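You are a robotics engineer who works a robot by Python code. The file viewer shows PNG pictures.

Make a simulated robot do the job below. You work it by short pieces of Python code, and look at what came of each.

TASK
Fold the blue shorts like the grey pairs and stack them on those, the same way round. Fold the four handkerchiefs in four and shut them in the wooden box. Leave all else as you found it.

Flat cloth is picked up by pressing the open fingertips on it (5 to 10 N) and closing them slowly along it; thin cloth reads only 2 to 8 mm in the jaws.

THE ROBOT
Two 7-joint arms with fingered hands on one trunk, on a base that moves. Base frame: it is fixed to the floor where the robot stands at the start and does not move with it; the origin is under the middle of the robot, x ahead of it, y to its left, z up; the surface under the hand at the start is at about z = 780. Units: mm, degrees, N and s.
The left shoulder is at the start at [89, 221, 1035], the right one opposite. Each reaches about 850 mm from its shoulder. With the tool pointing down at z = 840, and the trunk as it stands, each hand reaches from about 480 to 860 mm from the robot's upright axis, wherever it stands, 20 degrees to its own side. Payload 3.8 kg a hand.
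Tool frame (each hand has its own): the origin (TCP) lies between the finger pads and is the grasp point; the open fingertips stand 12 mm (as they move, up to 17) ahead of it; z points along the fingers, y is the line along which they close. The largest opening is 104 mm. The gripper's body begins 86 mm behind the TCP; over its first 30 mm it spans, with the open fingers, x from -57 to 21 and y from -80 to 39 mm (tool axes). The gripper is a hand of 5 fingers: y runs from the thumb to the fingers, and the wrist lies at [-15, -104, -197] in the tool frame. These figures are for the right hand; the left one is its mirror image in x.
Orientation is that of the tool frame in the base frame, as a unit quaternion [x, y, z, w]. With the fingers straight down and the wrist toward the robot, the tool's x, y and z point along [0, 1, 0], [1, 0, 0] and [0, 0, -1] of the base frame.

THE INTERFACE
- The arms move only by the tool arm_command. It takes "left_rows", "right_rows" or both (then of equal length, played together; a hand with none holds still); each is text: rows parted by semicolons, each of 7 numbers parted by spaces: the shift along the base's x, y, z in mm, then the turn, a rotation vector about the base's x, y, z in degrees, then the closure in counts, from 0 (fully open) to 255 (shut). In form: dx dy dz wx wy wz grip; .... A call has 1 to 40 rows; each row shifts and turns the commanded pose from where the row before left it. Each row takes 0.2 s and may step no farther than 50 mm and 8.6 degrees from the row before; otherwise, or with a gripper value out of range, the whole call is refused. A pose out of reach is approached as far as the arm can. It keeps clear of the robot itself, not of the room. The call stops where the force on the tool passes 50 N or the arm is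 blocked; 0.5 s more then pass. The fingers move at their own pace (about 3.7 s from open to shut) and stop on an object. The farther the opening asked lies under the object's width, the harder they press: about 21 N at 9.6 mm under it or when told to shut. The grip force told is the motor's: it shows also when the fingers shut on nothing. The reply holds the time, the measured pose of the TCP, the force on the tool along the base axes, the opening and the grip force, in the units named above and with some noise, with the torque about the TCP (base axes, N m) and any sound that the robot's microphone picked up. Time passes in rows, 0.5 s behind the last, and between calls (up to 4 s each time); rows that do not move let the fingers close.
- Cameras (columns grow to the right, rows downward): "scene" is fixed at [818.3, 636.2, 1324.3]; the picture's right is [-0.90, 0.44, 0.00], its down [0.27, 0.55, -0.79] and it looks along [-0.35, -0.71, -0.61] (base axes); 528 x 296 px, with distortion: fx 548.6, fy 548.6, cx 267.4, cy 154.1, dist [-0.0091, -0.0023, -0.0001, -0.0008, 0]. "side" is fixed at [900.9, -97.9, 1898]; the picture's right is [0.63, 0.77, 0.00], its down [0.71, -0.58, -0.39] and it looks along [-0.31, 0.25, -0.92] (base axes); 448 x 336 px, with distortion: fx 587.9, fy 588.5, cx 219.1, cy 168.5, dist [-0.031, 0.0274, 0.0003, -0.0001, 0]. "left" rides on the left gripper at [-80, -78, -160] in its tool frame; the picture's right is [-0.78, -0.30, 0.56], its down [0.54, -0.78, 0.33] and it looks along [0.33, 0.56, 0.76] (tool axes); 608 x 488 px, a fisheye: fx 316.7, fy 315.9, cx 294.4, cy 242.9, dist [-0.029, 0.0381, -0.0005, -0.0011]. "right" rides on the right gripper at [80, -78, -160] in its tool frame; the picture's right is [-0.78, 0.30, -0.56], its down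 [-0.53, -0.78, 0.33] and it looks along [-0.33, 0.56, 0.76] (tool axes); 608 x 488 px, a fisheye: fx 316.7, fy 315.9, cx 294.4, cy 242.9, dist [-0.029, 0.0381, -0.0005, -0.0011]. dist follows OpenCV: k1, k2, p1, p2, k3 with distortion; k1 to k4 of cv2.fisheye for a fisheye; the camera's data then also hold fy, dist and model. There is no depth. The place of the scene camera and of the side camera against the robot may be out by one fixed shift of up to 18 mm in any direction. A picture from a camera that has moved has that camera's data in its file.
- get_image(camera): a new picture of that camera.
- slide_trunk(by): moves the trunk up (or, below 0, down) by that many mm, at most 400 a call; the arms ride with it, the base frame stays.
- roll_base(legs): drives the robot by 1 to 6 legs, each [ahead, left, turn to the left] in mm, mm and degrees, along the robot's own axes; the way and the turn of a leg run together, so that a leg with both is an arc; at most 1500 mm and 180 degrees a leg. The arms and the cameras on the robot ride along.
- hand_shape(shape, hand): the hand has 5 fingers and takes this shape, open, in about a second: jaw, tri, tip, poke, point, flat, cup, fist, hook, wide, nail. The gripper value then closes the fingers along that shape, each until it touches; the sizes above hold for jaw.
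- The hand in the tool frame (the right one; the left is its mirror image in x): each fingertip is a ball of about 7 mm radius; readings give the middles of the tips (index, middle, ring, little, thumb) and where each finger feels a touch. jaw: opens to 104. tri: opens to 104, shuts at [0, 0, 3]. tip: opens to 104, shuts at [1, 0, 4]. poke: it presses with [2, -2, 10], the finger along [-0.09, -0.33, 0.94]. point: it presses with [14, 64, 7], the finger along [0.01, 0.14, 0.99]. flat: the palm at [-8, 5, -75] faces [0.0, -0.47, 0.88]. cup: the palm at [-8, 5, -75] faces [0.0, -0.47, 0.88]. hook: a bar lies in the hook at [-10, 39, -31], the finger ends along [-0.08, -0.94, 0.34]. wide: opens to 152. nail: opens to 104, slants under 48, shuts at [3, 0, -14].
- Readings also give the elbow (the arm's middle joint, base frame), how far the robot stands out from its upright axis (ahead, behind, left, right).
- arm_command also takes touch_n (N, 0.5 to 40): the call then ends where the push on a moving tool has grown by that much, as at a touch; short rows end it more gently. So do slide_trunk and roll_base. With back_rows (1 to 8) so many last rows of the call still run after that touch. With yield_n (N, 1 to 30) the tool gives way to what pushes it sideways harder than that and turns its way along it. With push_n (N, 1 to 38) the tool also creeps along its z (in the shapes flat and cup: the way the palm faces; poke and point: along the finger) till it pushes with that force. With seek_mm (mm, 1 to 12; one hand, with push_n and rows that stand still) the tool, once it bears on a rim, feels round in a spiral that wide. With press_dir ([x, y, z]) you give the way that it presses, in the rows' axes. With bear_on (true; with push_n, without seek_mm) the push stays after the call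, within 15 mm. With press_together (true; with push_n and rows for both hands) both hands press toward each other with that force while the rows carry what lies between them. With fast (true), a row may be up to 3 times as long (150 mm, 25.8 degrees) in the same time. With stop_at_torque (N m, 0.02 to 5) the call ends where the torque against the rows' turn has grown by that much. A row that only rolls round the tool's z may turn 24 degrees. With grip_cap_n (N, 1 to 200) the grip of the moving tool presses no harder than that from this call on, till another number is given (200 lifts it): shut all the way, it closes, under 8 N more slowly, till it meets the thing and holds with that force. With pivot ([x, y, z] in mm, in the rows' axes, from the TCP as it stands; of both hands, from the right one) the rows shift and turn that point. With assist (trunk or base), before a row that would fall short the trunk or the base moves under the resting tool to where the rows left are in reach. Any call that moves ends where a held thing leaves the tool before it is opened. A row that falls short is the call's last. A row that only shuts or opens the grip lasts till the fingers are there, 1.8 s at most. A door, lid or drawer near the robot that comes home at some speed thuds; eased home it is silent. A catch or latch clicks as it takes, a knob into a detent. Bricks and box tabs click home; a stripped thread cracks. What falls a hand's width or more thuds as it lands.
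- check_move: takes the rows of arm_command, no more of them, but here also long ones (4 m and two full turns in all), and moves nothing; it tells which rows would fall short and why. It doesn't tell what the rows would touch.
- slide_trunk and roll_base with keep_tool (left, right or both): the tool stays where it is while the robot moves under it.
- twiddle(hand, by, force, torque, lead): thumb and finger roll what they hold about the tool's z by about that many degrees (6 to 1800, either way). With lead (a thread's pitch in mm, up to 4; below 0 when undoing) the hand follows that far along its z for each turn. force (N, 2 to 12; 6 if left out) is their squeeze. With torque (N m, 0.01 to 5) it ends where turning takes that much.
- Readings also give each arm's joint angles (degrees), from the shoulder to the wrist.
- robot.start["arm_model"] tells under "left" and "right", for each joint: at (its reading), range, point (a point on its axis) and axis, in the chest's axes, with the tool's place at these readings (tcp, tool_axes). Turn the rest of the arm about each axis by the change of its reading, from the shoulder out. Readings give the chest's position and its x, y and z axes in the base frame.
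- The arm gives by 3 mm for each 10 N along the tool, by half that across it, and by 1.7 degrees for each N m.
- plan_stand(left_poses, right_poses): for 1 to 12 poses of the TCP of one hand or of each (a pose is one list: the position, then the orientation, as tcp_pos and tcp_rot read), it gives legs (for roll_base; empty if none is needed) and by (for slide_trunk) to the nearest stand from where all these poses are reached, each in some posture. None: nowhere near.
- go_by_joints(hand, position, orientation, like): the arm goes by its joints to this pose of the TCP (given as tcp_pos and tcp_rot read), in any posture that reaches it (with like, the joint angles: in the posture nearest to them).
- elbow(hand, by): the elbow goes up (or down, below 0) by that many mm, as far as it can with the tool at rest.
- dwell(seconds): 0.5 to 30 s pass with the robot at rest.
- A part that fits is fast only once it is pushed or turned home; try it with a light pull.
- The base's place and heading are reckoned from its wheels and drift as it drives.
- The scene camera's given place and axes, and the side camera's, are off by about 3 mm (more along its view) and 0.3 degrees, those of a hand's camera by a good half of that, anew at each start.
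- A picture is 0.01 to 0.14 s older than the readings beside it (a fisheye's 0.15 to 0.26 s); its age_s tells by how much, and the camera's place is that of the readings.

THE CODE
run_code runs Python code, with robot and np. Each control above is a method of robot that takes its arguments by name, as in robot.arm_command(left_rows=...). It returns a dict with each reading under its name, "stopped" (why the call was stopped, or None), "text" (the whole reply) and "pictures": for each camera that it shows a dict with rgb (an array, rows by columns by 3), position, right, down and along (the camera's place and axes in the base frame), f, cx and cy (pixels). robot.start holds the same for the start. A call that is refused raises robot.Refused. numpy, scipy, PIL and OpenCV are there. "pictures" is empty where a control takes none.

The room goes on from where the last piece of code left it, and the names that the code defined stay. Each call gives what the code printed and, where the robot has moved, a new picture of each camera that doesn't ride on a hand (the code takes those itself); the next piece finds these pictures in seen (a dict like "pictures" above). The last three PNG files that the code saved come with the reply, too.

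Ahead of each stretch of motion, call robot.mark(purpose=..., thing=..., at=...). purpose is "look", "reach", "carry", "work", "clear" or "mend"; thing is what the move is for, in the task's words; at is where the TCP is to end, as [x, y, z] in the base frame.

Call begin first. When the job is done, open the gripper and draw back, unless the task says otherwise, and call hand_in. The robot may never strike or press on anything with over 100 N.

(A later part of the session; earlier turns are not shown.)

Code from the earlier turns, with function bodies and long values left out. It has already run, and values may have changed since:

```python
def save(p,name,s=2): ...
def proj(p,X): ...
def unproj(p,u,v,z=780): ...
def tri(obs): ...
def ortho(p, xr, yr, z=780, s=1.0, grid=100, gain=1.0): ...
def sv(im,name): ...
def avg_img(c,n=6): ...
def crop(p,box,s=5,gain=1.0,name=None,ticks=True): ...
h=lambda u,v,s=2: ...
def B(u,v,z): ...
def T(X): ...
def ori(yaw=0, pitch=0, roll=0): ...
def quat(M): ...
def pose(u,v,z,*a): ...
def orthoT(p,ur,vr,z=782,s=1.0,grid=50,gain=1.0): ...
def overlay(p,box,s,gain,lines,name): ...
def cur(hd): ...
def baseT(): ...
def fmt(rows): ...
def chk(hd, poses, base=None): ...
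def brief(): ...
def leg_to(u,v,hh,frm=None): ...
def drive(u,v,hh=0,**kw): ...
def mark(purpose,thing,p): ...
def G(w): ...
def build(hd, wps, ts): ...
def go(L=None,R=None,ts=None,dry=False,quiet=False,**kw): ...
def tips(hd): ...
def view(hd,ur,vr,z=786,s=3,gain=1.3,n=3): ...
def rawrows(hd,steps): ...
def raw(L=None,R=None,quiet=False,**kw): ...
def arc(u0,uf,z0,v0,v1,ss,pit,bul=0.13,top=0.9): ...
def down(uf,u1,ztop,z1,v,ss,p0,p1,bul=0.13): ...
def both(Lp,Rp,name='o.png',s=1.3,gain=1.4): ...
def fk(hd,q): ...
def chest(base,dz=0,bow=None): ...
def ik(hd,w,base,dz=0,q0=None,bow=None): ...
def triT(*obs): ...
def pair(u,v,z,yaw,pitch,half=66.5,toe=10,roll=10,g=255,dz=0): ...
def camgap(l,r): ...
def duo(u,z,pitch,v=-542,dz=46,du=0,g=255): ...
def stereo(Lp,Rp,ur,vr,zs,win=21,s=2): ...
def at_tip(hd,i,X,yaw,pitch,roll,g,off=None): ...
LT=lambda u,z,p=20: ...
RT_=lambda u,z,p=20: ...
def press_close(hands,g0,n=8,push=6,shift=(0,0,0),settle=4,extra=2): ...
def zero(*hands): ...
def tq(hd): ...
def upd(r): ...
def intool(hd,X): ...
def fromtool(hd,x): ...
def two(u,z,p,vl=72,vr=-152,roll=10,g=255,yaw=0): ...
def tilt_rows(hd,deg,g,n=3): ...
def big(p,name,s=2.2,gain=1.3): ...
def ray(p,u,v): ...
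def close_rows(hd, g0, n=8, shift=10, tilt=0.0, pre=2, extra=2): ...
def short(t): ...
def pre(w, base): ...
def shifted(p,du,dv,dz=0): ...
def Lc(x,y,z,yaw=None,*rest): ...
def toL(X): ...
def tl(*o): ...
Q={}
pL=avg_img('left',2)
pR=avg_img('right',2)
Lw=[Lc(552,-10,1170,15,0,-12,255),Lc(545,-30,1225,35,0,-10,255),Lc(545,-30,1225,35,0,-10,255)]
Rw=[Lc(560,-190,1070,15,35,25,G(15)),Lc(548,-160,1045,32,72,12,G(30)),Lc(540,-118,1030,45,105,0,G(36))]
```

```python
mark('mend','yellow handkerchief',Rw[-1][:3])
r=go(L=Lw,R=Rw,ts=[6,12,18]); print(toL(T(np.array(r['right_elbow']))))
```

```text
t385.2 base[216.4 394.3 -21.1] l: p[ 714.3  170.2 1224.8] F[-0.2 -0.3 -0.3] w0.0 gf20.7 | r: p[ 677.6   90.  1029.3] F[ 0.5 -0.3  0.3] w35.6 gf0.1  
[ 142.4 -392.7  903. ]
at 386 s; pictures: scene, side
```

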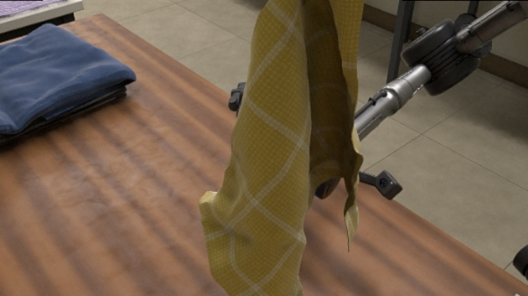

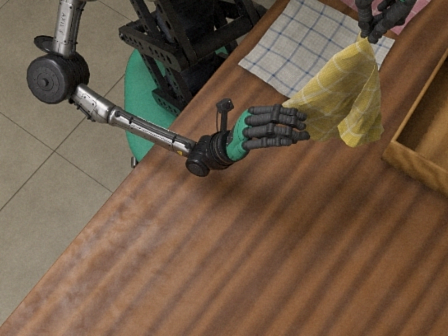

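```python
pL=avg_img('left',2); pR=avg_img('right',2); pS=avg_img('side',3)
crop(pL,(320,250,500,430),s=5,gain=1.3,name='a.png'); crop(pR,(120,160,360,400),s=4,gain=1.7,name='b.png'); crop(pS,(270,60,400,190),s=7,gain=1.3,name='c.png')
```

```text
at 388 s; pictures: a.png, b.png, c.png
```

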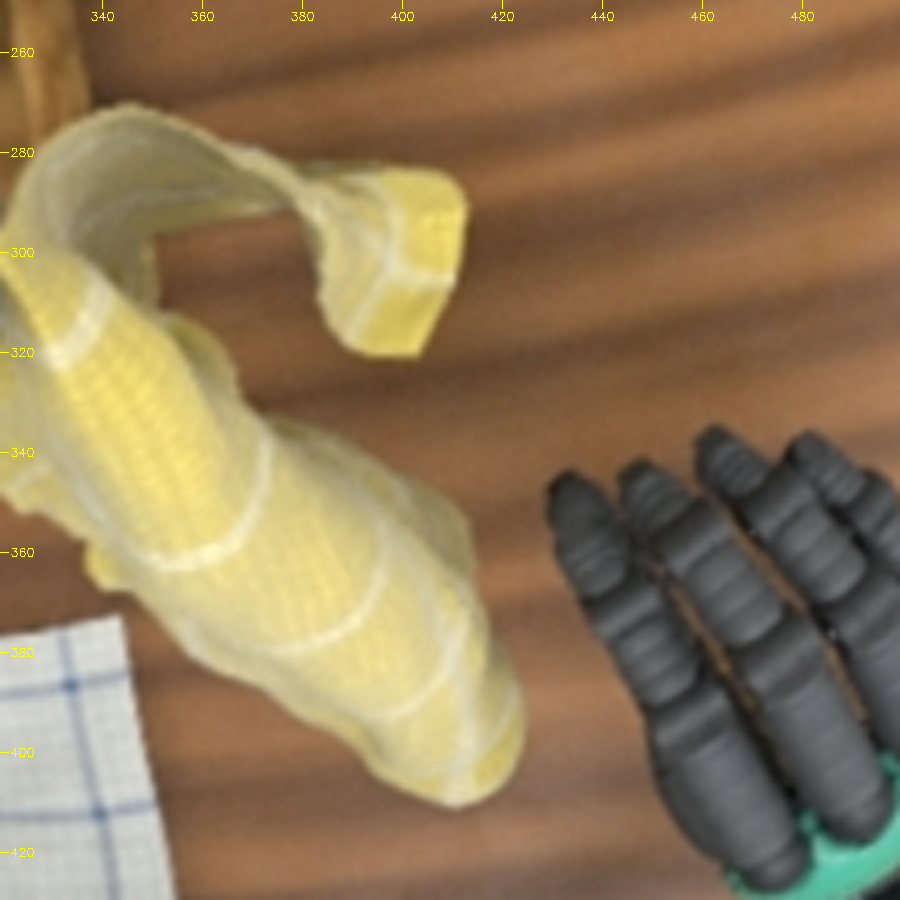

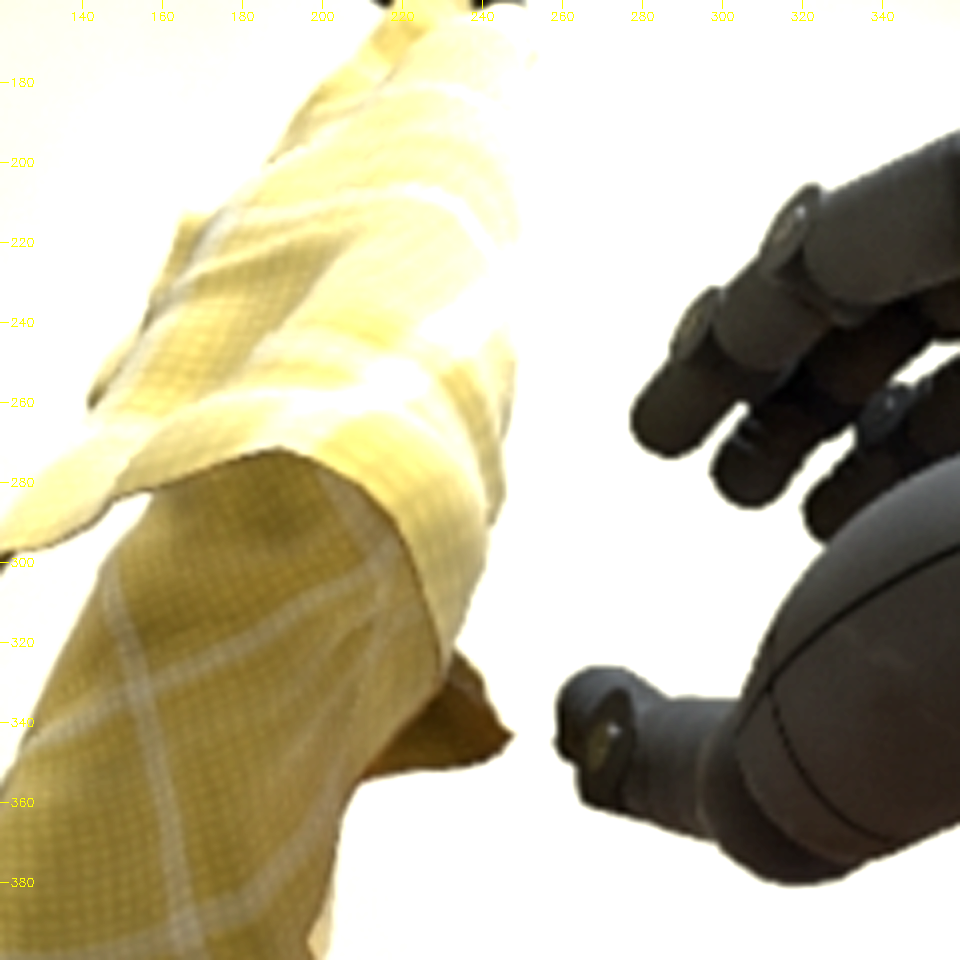

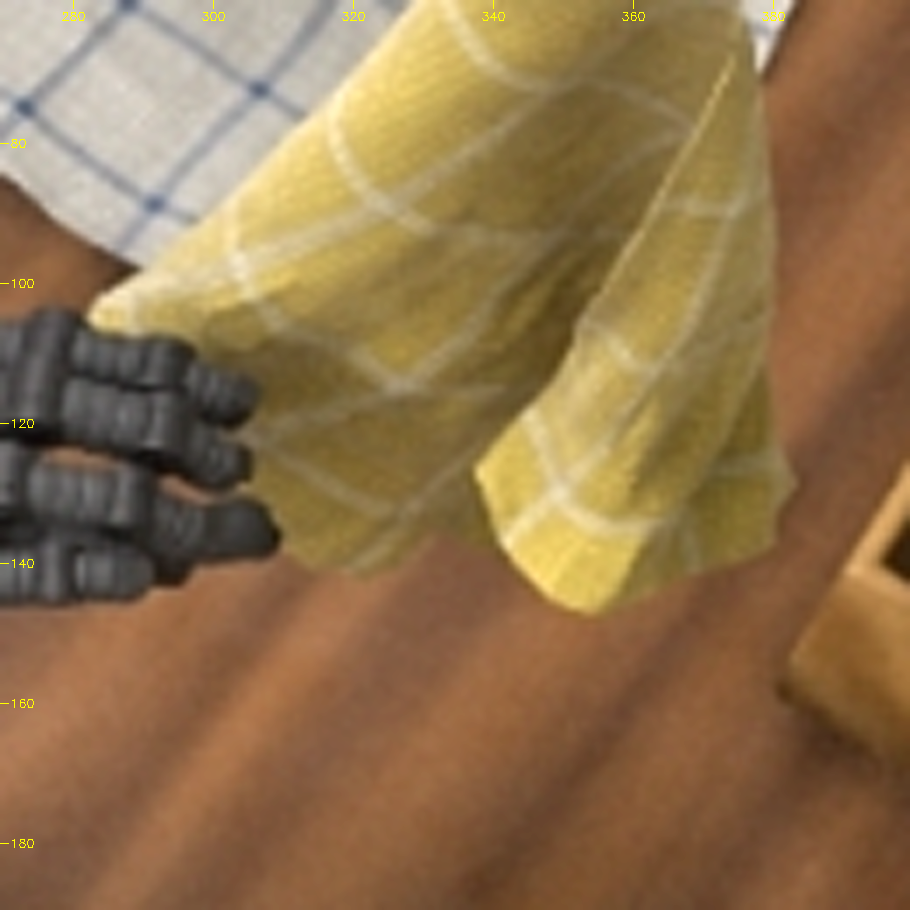

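```python
tp=tips('right'); print(toL(tp))
print('index tip proj side',proj(pS,B(*tp[0])),'left',proj(pL,B(*tp[0])))
X=T(unproj(pS,302.5,116.5,tp[0][2])); d=tp[0]-X; print('shift',d)
pSs=shifted(pS,d[0],d[1])
for nm,a,b in [('c',(403,320.5),(337.5,126.5)),('t1',(390,319),(345,118)),('x',(398.5,304),(350,130)),('s1',(410,306),(342,137.5))]:
    Q[nm],e=tl((pL,*a),(pSs,*b)); print(nm,Q[nm],e,np.linalg.norm(Q[nm]-toL(cur('left')[0])), proj(pR,B(*Lc(*Q[nm]))))
for a in[(412,290),(410,285),(403,320.5)]: print(tl((pL,*a),(pR,247,343)))
```

```text
[[ 533.4 -115.6 1054.2]
 [ 545.4 -127.3 1054.3]
 [ 556.1 -142.2 1053.7]
 [ 556.4 -162.  1052.1]
 [ 547.1 -111.6 1005. ]]
index tip proj side [283.4 124.7] left [436.6 362.4]
shift [-16.8 -30.8   0. ]
c [ 575.2  -70.7 1040.2] [1.7 1.7] 191.4080241714653 [233.7 315.2]
t1 [ 573.   -57.2 1052.6] [1.2 1.2] 176.5844614001841 [221.  299.5]
x [ 592.9  -62.1 1047.4] [0.3 0.3] 186.49547638530854 [231.6 319.8]
s1 [ 594.   -75.3 1036.5] [1.4 1.4] 199.71941015702998 [244.  333.1]
(array([ 613.5,  -73.2, 1038.6]), array([0.5, 0.5]))
(array([ 618.6,  -70.7, 1041.5]), array([0., 0.]))
(array([ 582.5,  -75. , 1023.6]), array([8.6, 8.6]))
at 388 s; pictures: none, as the robot has not moved
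```

```python
for i in range(4): print(i,proj(pL,B(*tp[i])))
X=T(unproj(pL,435,350.5,tp[0][2])); dl=tp[0]-X; print('left shift',dl)
pLs=shifted(pL,dl[0],dl[1])
X=T(unproj(pS,301.5,116.5,tp[0][2])); d=tp[0]-X; pSs=shifted(pS,d[0],d[1]); print('side shift',d)
for nm,a,b in [('c',(403,320.5),(337.5,126.5)),('t1',(390,319),(345,118)),('x',(398.5,304),(350,130)),('s1',(410,306),(342,137.5)),('s2',(412,290),(353,147))]:
    Q[nm],e=tl((pLs,*a),(pSs,*b)); print(nm,Q[nm],e,np.linalg.norm(Q[nm]-toL(cur('left')[0])), proj(pR,B(*Lc(*Q[nm]))))
print(tl((pLs,412,290),(pR,247,343)), tl((pSs,353,147),(pR,247,343)))
```

```text
0 [436.6 362.4]
1 [449.3 352.5]
2 [464.5 344. ]
3 [482.3 345.8]
left shift [-12.9   0.7   0. ]
side shift [-15.5 -29.9   0. ]
c [ 568.9  -68.  1026.1] [4.1 4.1] 203.66594363241708 [222.9 325.4]
t1 [ 566.7  -53.6 1037.5] [4.4 4.4] 189.97274156303442 [208.7 309.4]
x [ 587.2  -59.  1033.1] [5.2 5.2] 198.4091239457323 [221.3 330.1]
s1 [ 588.3  -72.8 1022.9] [4.2 4.2] 210.86468233596648 [235.  343.7]
s2 [ 610.4  -69.8 1021.1] [6.8 6.8] 217.60783093660666 [238.1 358.9]
(array([ 603. ,  -76.7, 1032.8]), array([0.2, 0.2])) (array([ 618. ,  -71.7, 1040.5]), array([0.9, 0.9]))
at 388 s; pictures: none, as the robot has not moved
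```

```python
r=go(R=[Lc(587,-66,1044,45,105,0,G(36))],ts=[7])
pL=avg_img('left',1); pR=avg_img('right',1); pS=avg_img('side',2)
crop(pL,(340,250,480,390),s=6,gain=1.3,name='a.png'); crop(pR,(190,220,350,380),s=5,gain=1.4,name='b.png'); crop(pS,(300,80,390,170),s=9,gain=1.4,name='c.png')
```

```text
t390.3 base[216.4 394.3 -21.1] l: p[ 713.9  170.  1224.8] F[-0.1 -0.3 -0.3] w0.0 gf20.7 | r: p[ 739.6  121.2 1043.9] F[ 0.3 -0.4  0.3] w35.6 gf0.1
at 391 s; pictures: scene, side, a.png, b.png, c.png
```

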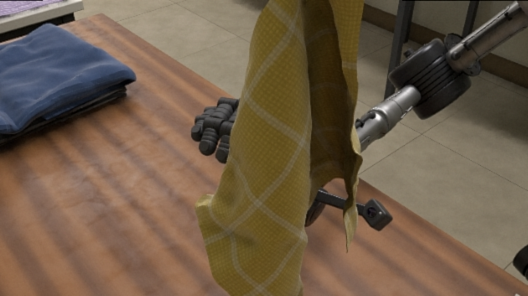

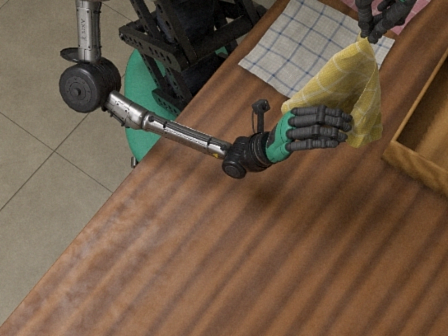

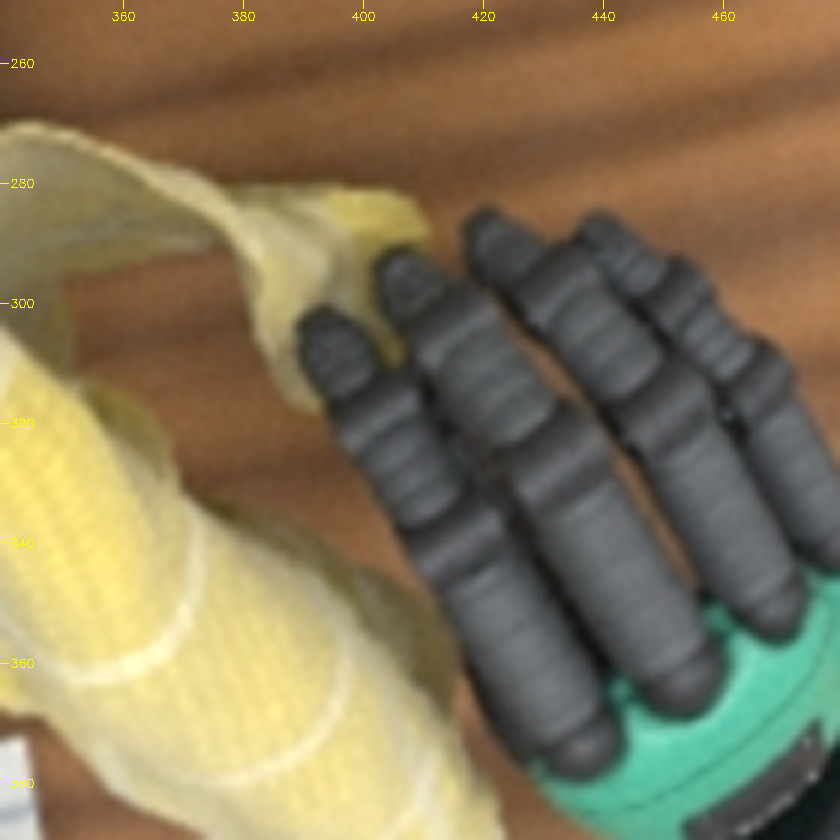

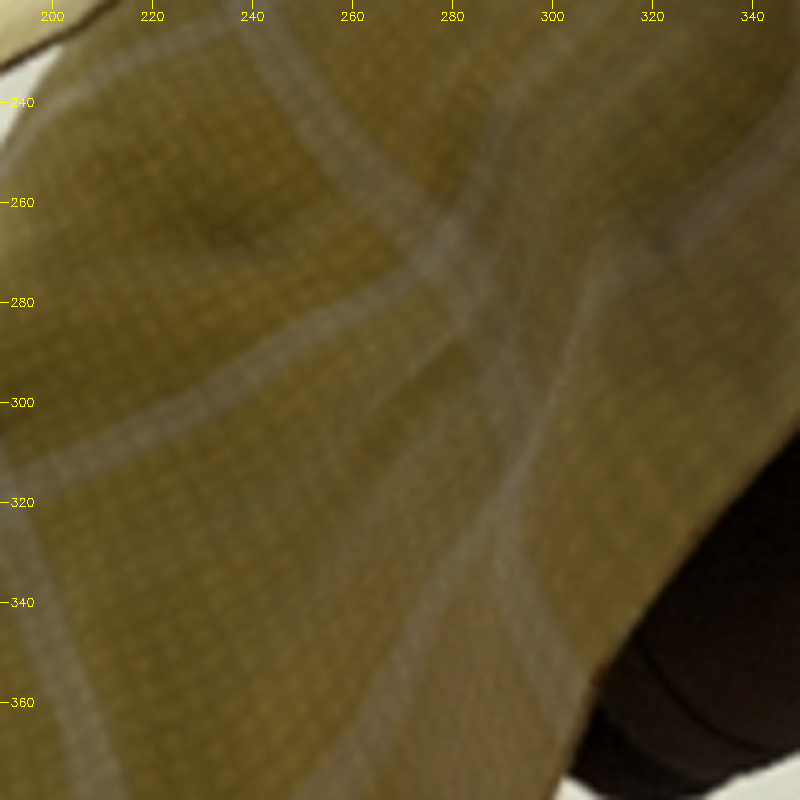

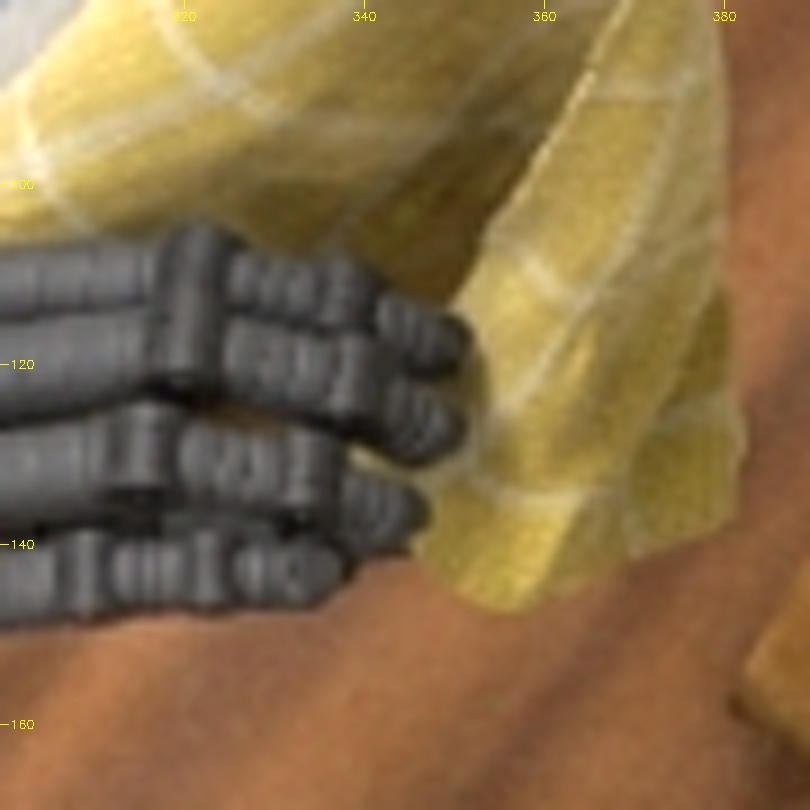

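```python
r=go(R=[Lc(590,-65,1044,45,105,0,255),Lc(590,-65,1044,45,105,0,255)],ts=[5,8])
pL=avg_img('left',1); crop(pL,(340,250,480,390),s=6,gain=1.3,name='a.png')
Rw=[Lc(580,-110,1050,28,66,14,255),Lc(566,-165,1065,8,28,25,255),Lc(556,-198,1085,-5,0,28,255)]
Lw=[Lc(548,-25,1190,22,0,-10,255),Lc(552,-15,1135,8,0,-13,255),Lc(556,-2,1085,0,0,-15,255)]
print([round(camgap(a,b)) for a,b in zip(Lw,Rw)],[round(float(np.linalg.norm(np.subtract(a[:3],b[:3])))) for a,b in zip(Lw,Rw)])
go(L=Lw,R=Rw,ts=[6,12,18],dry=True)
```

```text
t392.6 base[216.4 394.3 -21.1] l: p[ 713.8  170.1 1224.9] F[-0.3 -0.3 -0.2] w0.0 gf21.1 | r: p[ 743.5  120.9 1044.1] F[ 0.5 -0.2  0. ] w0.0 gf21.4  
[334, 180, 158] [167, 166, 196]
left max step 10.0 2.4
right max step 10.6 6.7
every row is in reach
at 394 s; pictures: scene, side, a.png
```

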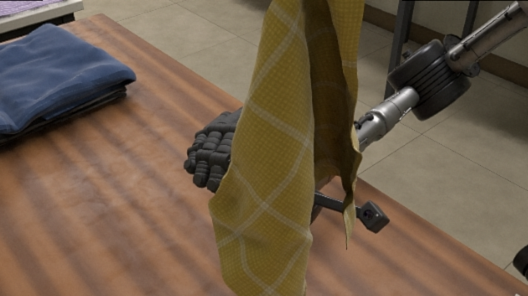

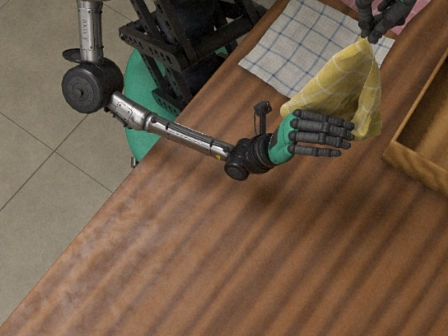

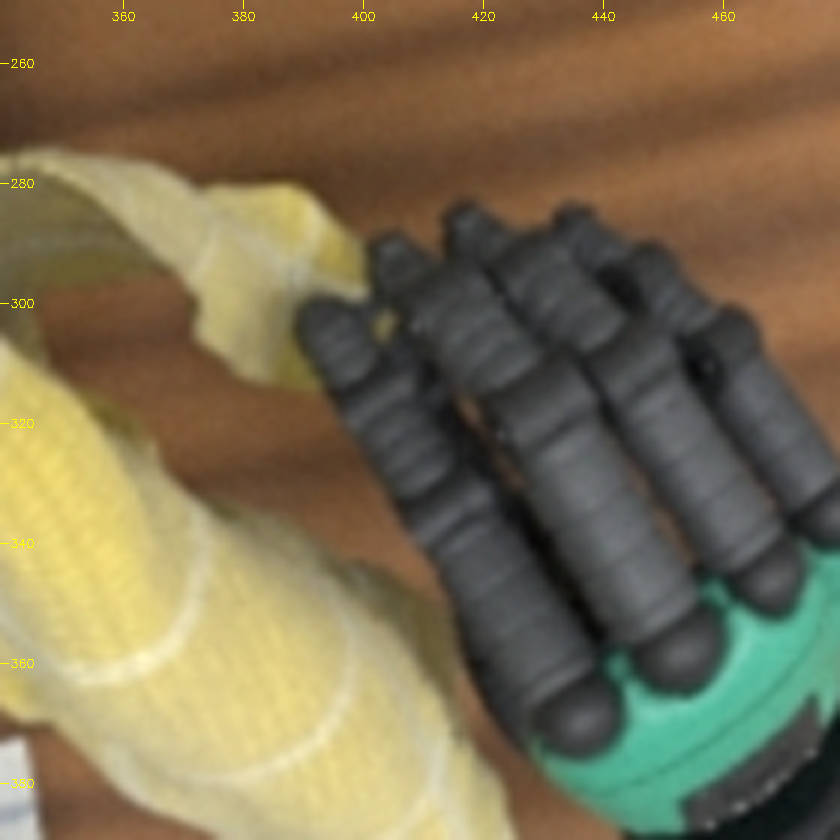

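```python
a=toL(T(unproj(pL,388,295,1047))); b=toL(T(unproj(pL,400,302,1047))); print(a,b,a-b)
dd=(a-b)/np.linalg.norm(a-b)
q=np.array([590,-65,1044])+dd*11+[0,0,2]
r=go(R=[Lc(590,-65,1044,45,105,0,G(13)),Lc(590,-65,1044,45,105,0,G(13)),Lc(*q,45,105,0,G(13))],ts=[1,4,8])
pL=avg_img('left',1); crop(pL,(340,250,480,390),s=6,gain=1.3,name='a.png')
pS=avg_img('side',2); crop(pS,(300,80,390,170),s=9,gain=1.4,name='c.png')
```

```text
[ 602.3  -47.7 1047. ] [ 595.7  -63.1 1047. ] [ 6.6 15.4  0. ]
t396.1 base[216.4 394.3 -21.1] l: p[ 713.9  170.  1224.8] F[-0.4 -0.4 -0.4] w0.0 gf20.7 | r: p[ 750.9  129.5 1046.2] F[ 0.4 -0.4  0. ] w10.5 gf0.3
at 396 s; pictures: scene, side, a.png, c.png
```

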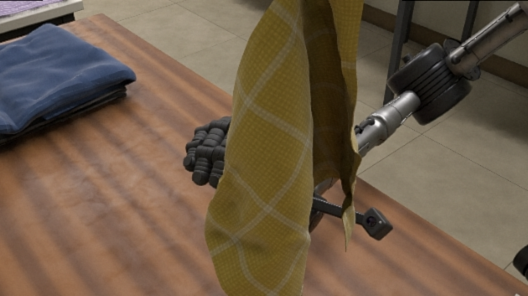

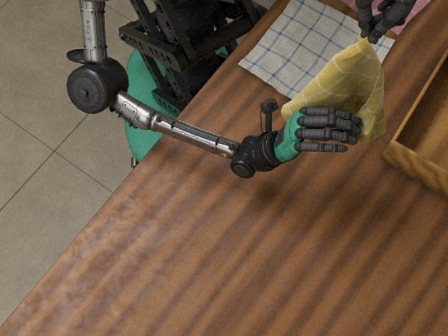

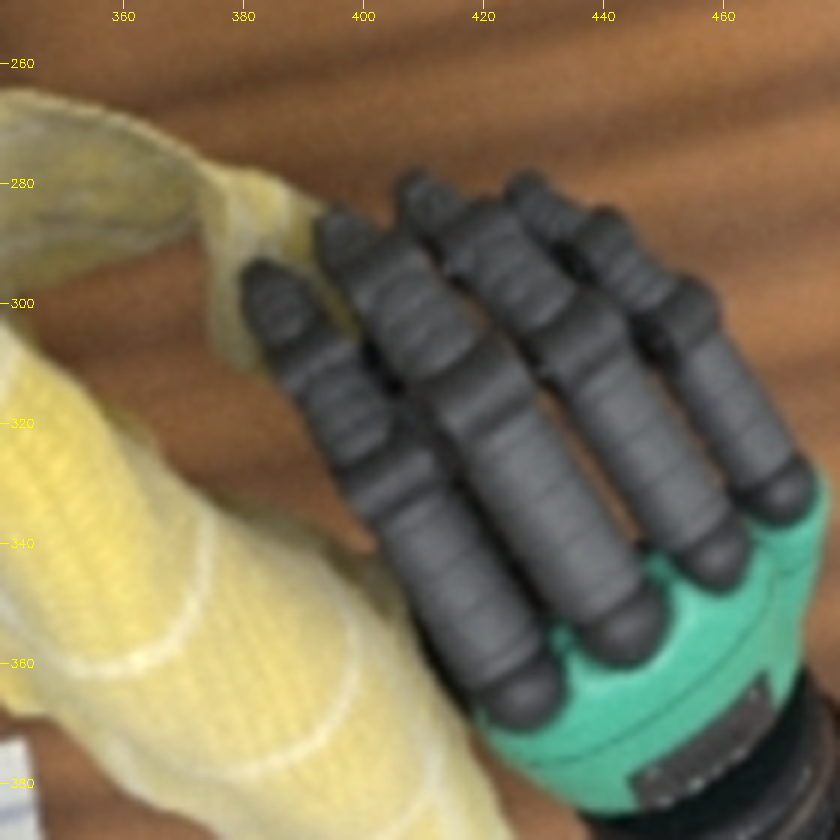

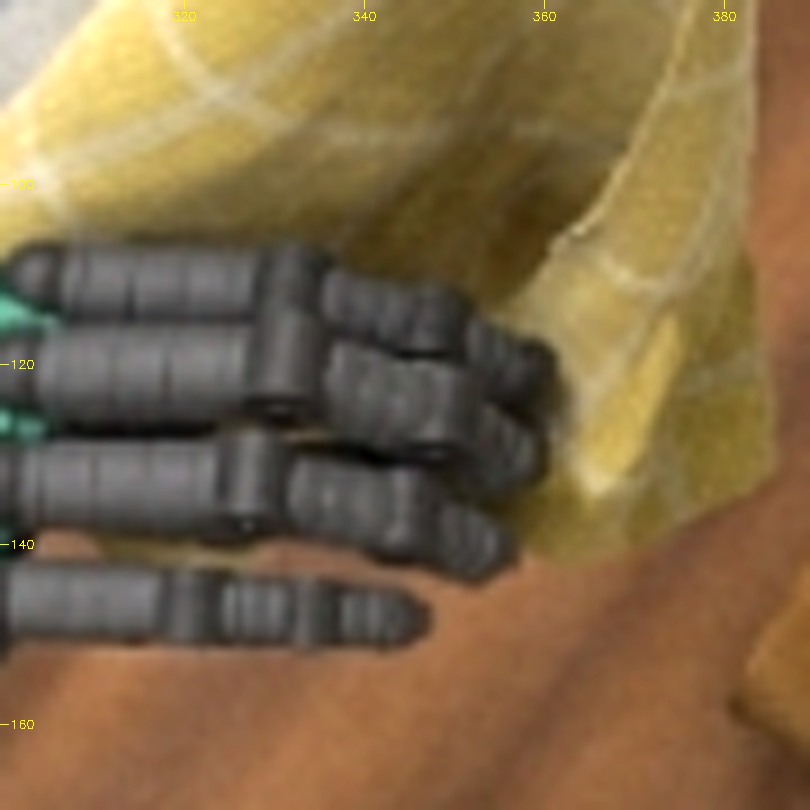

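```python
r=raw(R=[(0,0,0,255)]*2)
pL=avg_img('left',1); crop(pL,(340,250,480,390),s=6,gain=1.3,name='a.png')
mark('mend','yellow handkerchief',Rw[-1][:3])
r=go(L=Lw,R=Rw,ts=[6,12,18])
pL=avg_img('left',1); pR=avg_img('right',1)
crop(pL,(240,170,608,458),s=3,gain=1.3,name='b.png'); crop(pR,(0,170,368,458),s=3,gain=1.3,name='c.png')
```

```text
t397.5 base[216.4 394.3 -21.1] l: p[ 713.9  170.  1224.9] F[-0.3 -0.4 -0.1] w0.0 gf20.9 | r: p[ 750.7  129.3 1046.2] F[ 0.4 -0.3  0. ] w5.9 gf20.9  
t402.1 base[216.4 394.3 -21.1] l: p[ 735.4  191.9 1085.1] F[-0.7 -0.3 -0.1] w0.0 gf20.9 | r: p[ 664.5    9.5 1084.6] F[-0.1  0.1  0.4] w3.8 gf21.1
at 403 s; pictures: scene, side, a.png, b.png, c.png
```

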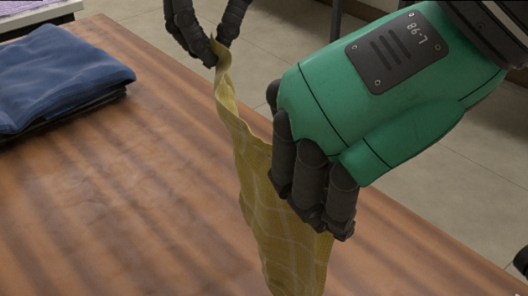

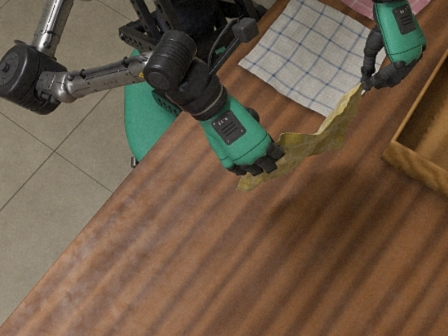

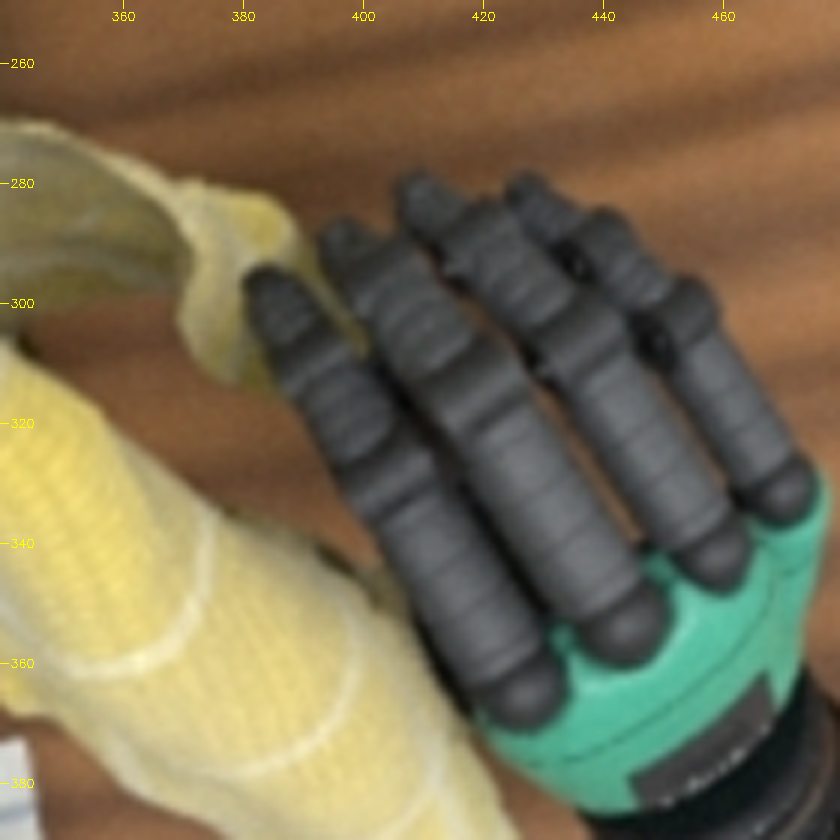

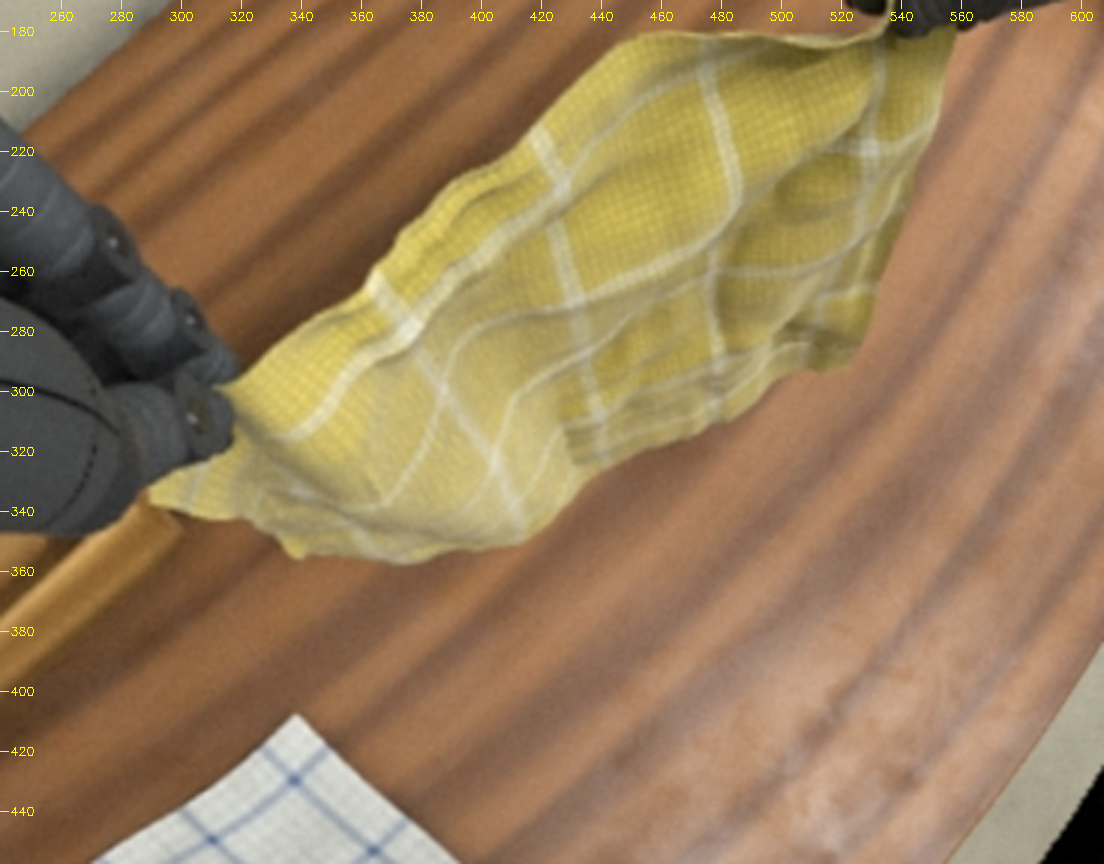

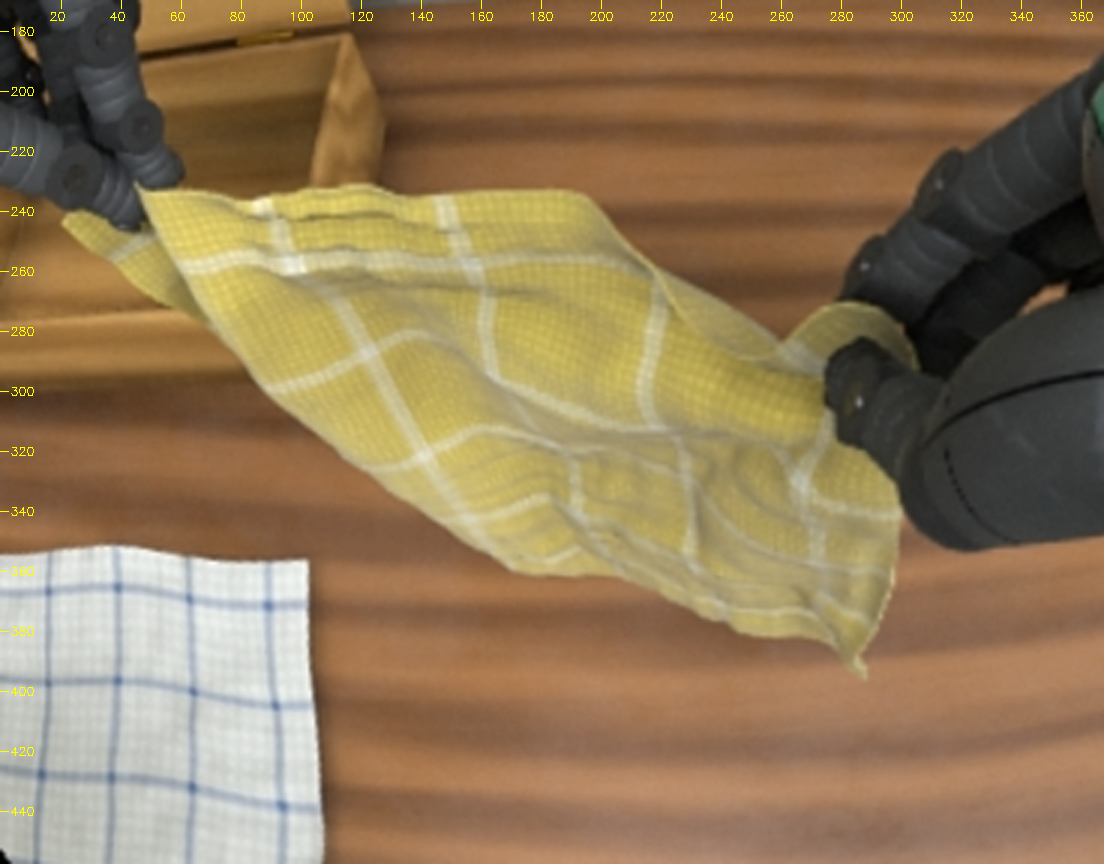

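```python
print(short(chk('left',[Lc(540,-100,900,-40,0,0),Lc(535,-232,793,-90,-1,0)])))
def twoL(x,z,p,yl,yr,rl=12,rr=20,g=255,yawl=0,yawr=0):
    return Lc(x,yl,z,yawl,p,-rl,g),Lc(x,yr,z,yawr,p,rr,g)
W=[twoL(622,1045,0,-25,-239),twoL(600,1005,0,-25,-239),twoL(525,945,0,-25,-239),twoL(455,905,0,-25,-239)]
Lw=[w[0] for w in W]; Rw=[w[1] for w in W]
print([round(camgap(a,b)) for a,b in W])
mark('work','yellow handkerchief',Lw[-1][:3])
r=go(L=Lw,R=Rw,ts=[6,9,14,19])
pL=avg_img('left',2); pR=avg_img('right',2); pS=avg_img('side',2)
crop(pL,(240,60,608,400),s=3,gain=1.2,name='a.png'); crop(pR,(0,60,368,400),s=3,gain=1.2,name='b.png'); crop(pS,(160,80,380,300),s=4,gain=1.3,name='c.png')
```

```text
every row is in reach
[149, 149, 149, 149]
t407.4 base[216.4 394.3 -21.1] l: p[631.1 207.7 904.8] F[-0.5 -0.4  0.5] w0.0 gf21.3 | r: p[554.4   8.4 905.9] F[0.2 0.5 0.2] w3.8 gf21.3
at 407 s; pictures: scene, side, a.png, b.png, c.png
```

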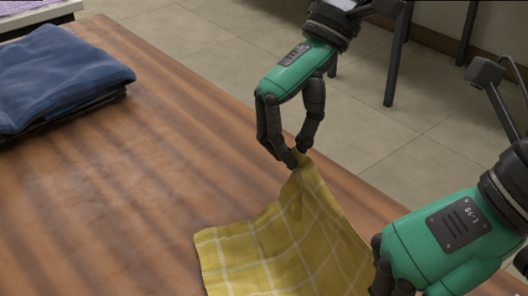

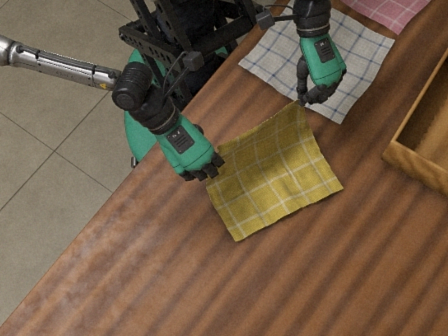

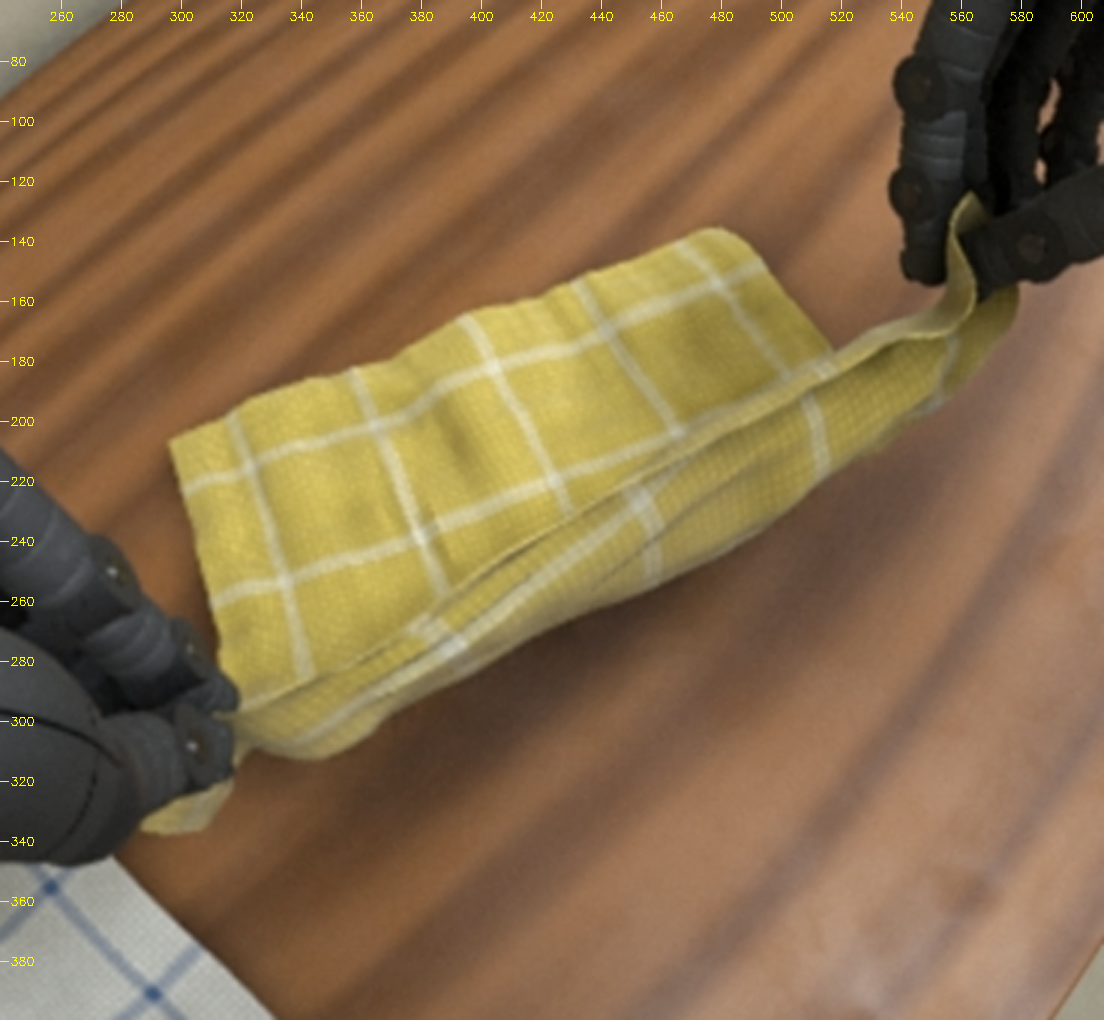

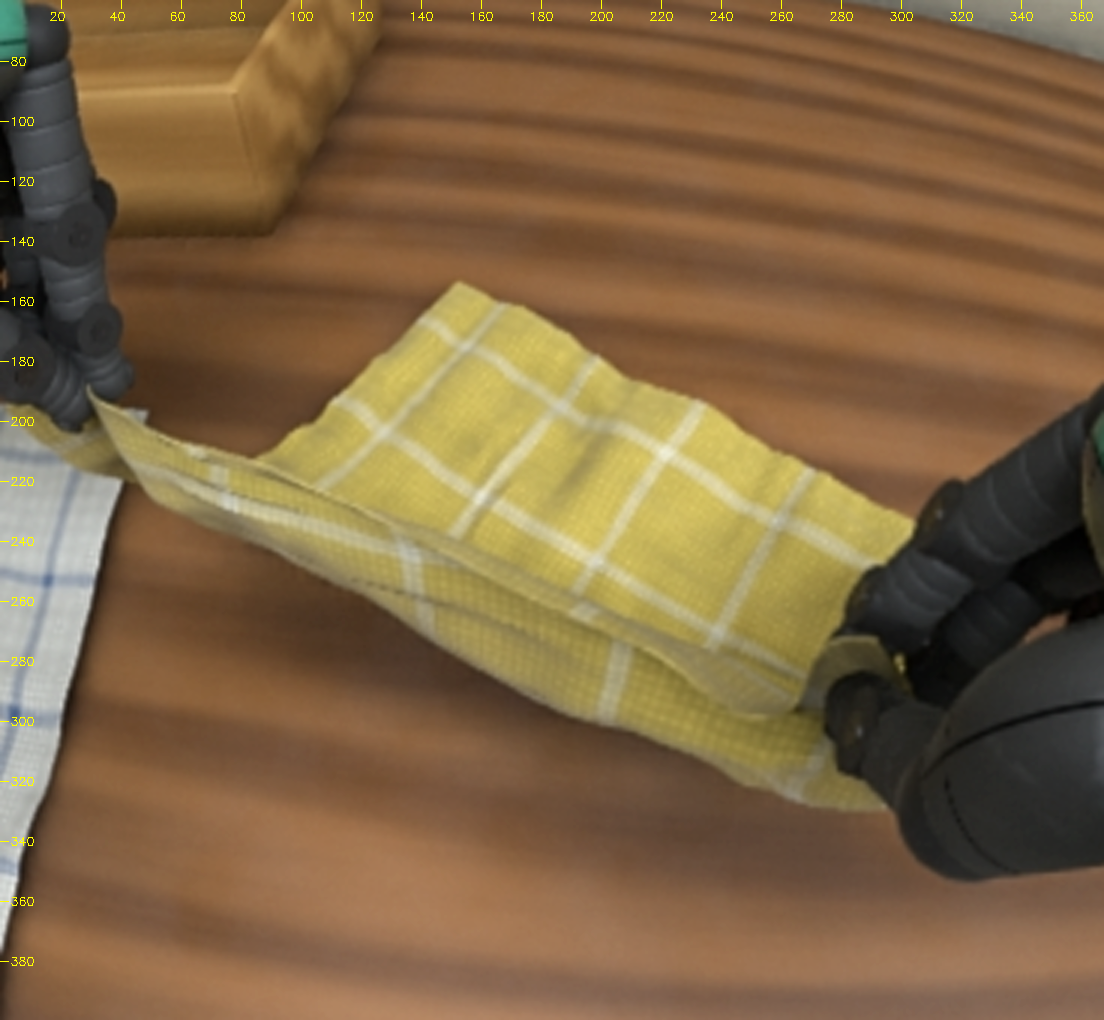

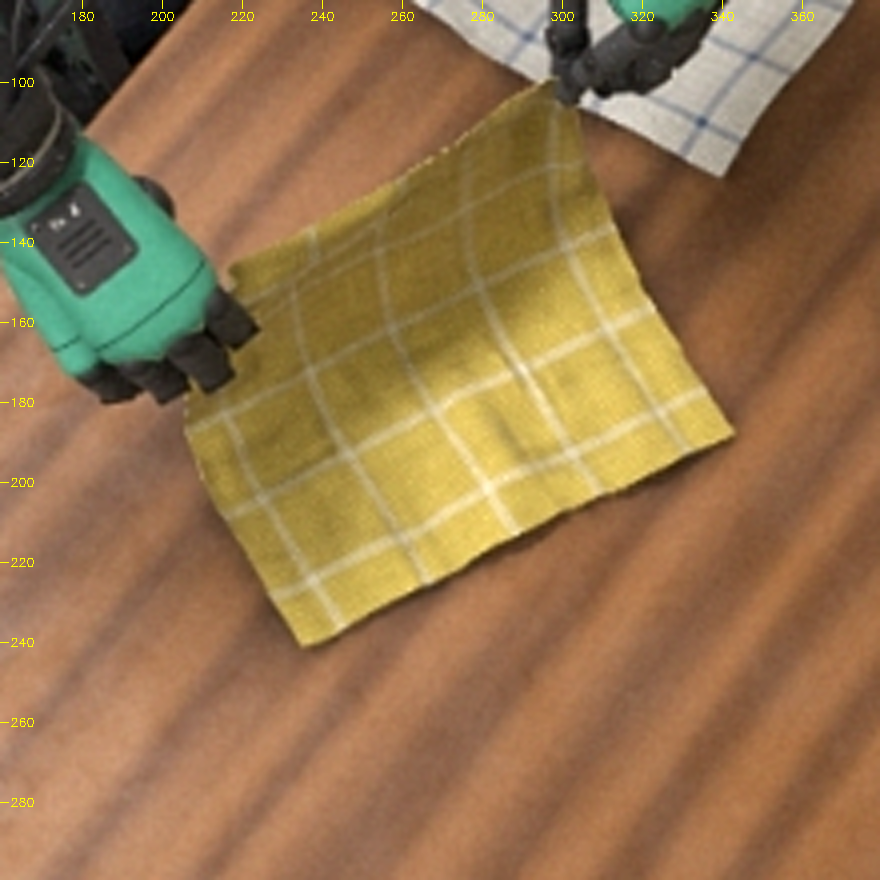

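```python
def ul(p,a,b,z=784): return toL(T(unproj(p,a,b,z))).round(1)
print('left corner',ul(pL,296,207,783),ul(pR,152,154,785),tl((pL,296,207),(pR,152,154)))
print('right corner',ul(pL,482,135,783),'mid',ul(pL,394,164,783),ul(pR,233,193,785),'4th',ul(pL,432,153,783),ul(pR,270,216,785))
pSs=shifted(pS,-13,-30)
print('side',ul(pSs,343,188),ul(pSs,235.5,241),ul(pSs,288.5,213))
print('2nd stripe',ul(pL,311,262,783),ul(pL,424,221,783))
print(toL(tips('left')),toL(tips('right')))
```

```text
left corner [624.4 -27.  783. ] [619.6 -20.8 785. ] (array([609.7, -29.5, 798.9]), array([1., 1.]))
right corner [ 593.  -278.7  783. ] mid [ 613.8 -157.6  783. ] [ 609.8 -145.7  785. ] 4th [ 602.7 -206.1  783. ] [ 599.4 -198.4  785. ]
side [615.9 -25.6 784. ] [ 590.1 -271.   784. ] [ 599.3 -150.1  784. ]
2nd stripe [545.6 -18.9 783. ] [ 527.2 -147.3  783. ]
[[458.5 -30.3 901.9]
 [453.  -15.6 898.4]
 [453.5   2.5 898.9]
 [455.2  19.1 907.7]
 [449.1 -24.5 901.6]] [[ 465.6 -231.8  903.3]
 [ 459.9 -247.4  900.6]
 [ 458.  -263.4  896.4]
 [ 460.5 -282.8  902.2]
 [ 455.9 -237.6  907. ]]
at 407 s; pictures: none, as the robot has not moved
```

```python
Lw=[Lc(500,-33,893,-3,-10,-12,255),Lc(556,-39,850,-6,-22,-12,255),Lc(588,-42.5,803,-6,-28,-10,255)]
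Rw=[Lc(488,-245,893,-3,-10,18,255),Lc(535,-250,851,-6,-22,16,255),Lc(564,-252.5,805,-6,-28,14,255)]
print([round(camgap(a,b)) for a,b in zip(Lw,Rw)])
mark('work','yellow handkerchief',Lw[-1][:3])
r=go(L=Lw,R=Rw,ts=[3,7,12])
pL=avg_img('left',2); pR=avg_img('right',2); pS=avg_img('side',2)
crop(pL,(240,150,608,488),s=3,gain=1.2,name='a.png'); crop(pR,(0,150,368,488),s=3,gain=1.2,name='b.png'); crop(pS,(180,100,380,300),s=4,gain=1.3,name='c.png')
```

```text
[141, 134, 122]
t410.2 base[216.4 394.3 -21.1] l: p[749.5 143.  802.7] F[-0.3 -1.4  1.2] w0.0 gf21.2 | r: p[652.  -45.1 805. ] F[0.1 0.1 0.4] w3.8 gf20.6
at 410 s; pictures: scene, side, a.png, b.png, c.png
```

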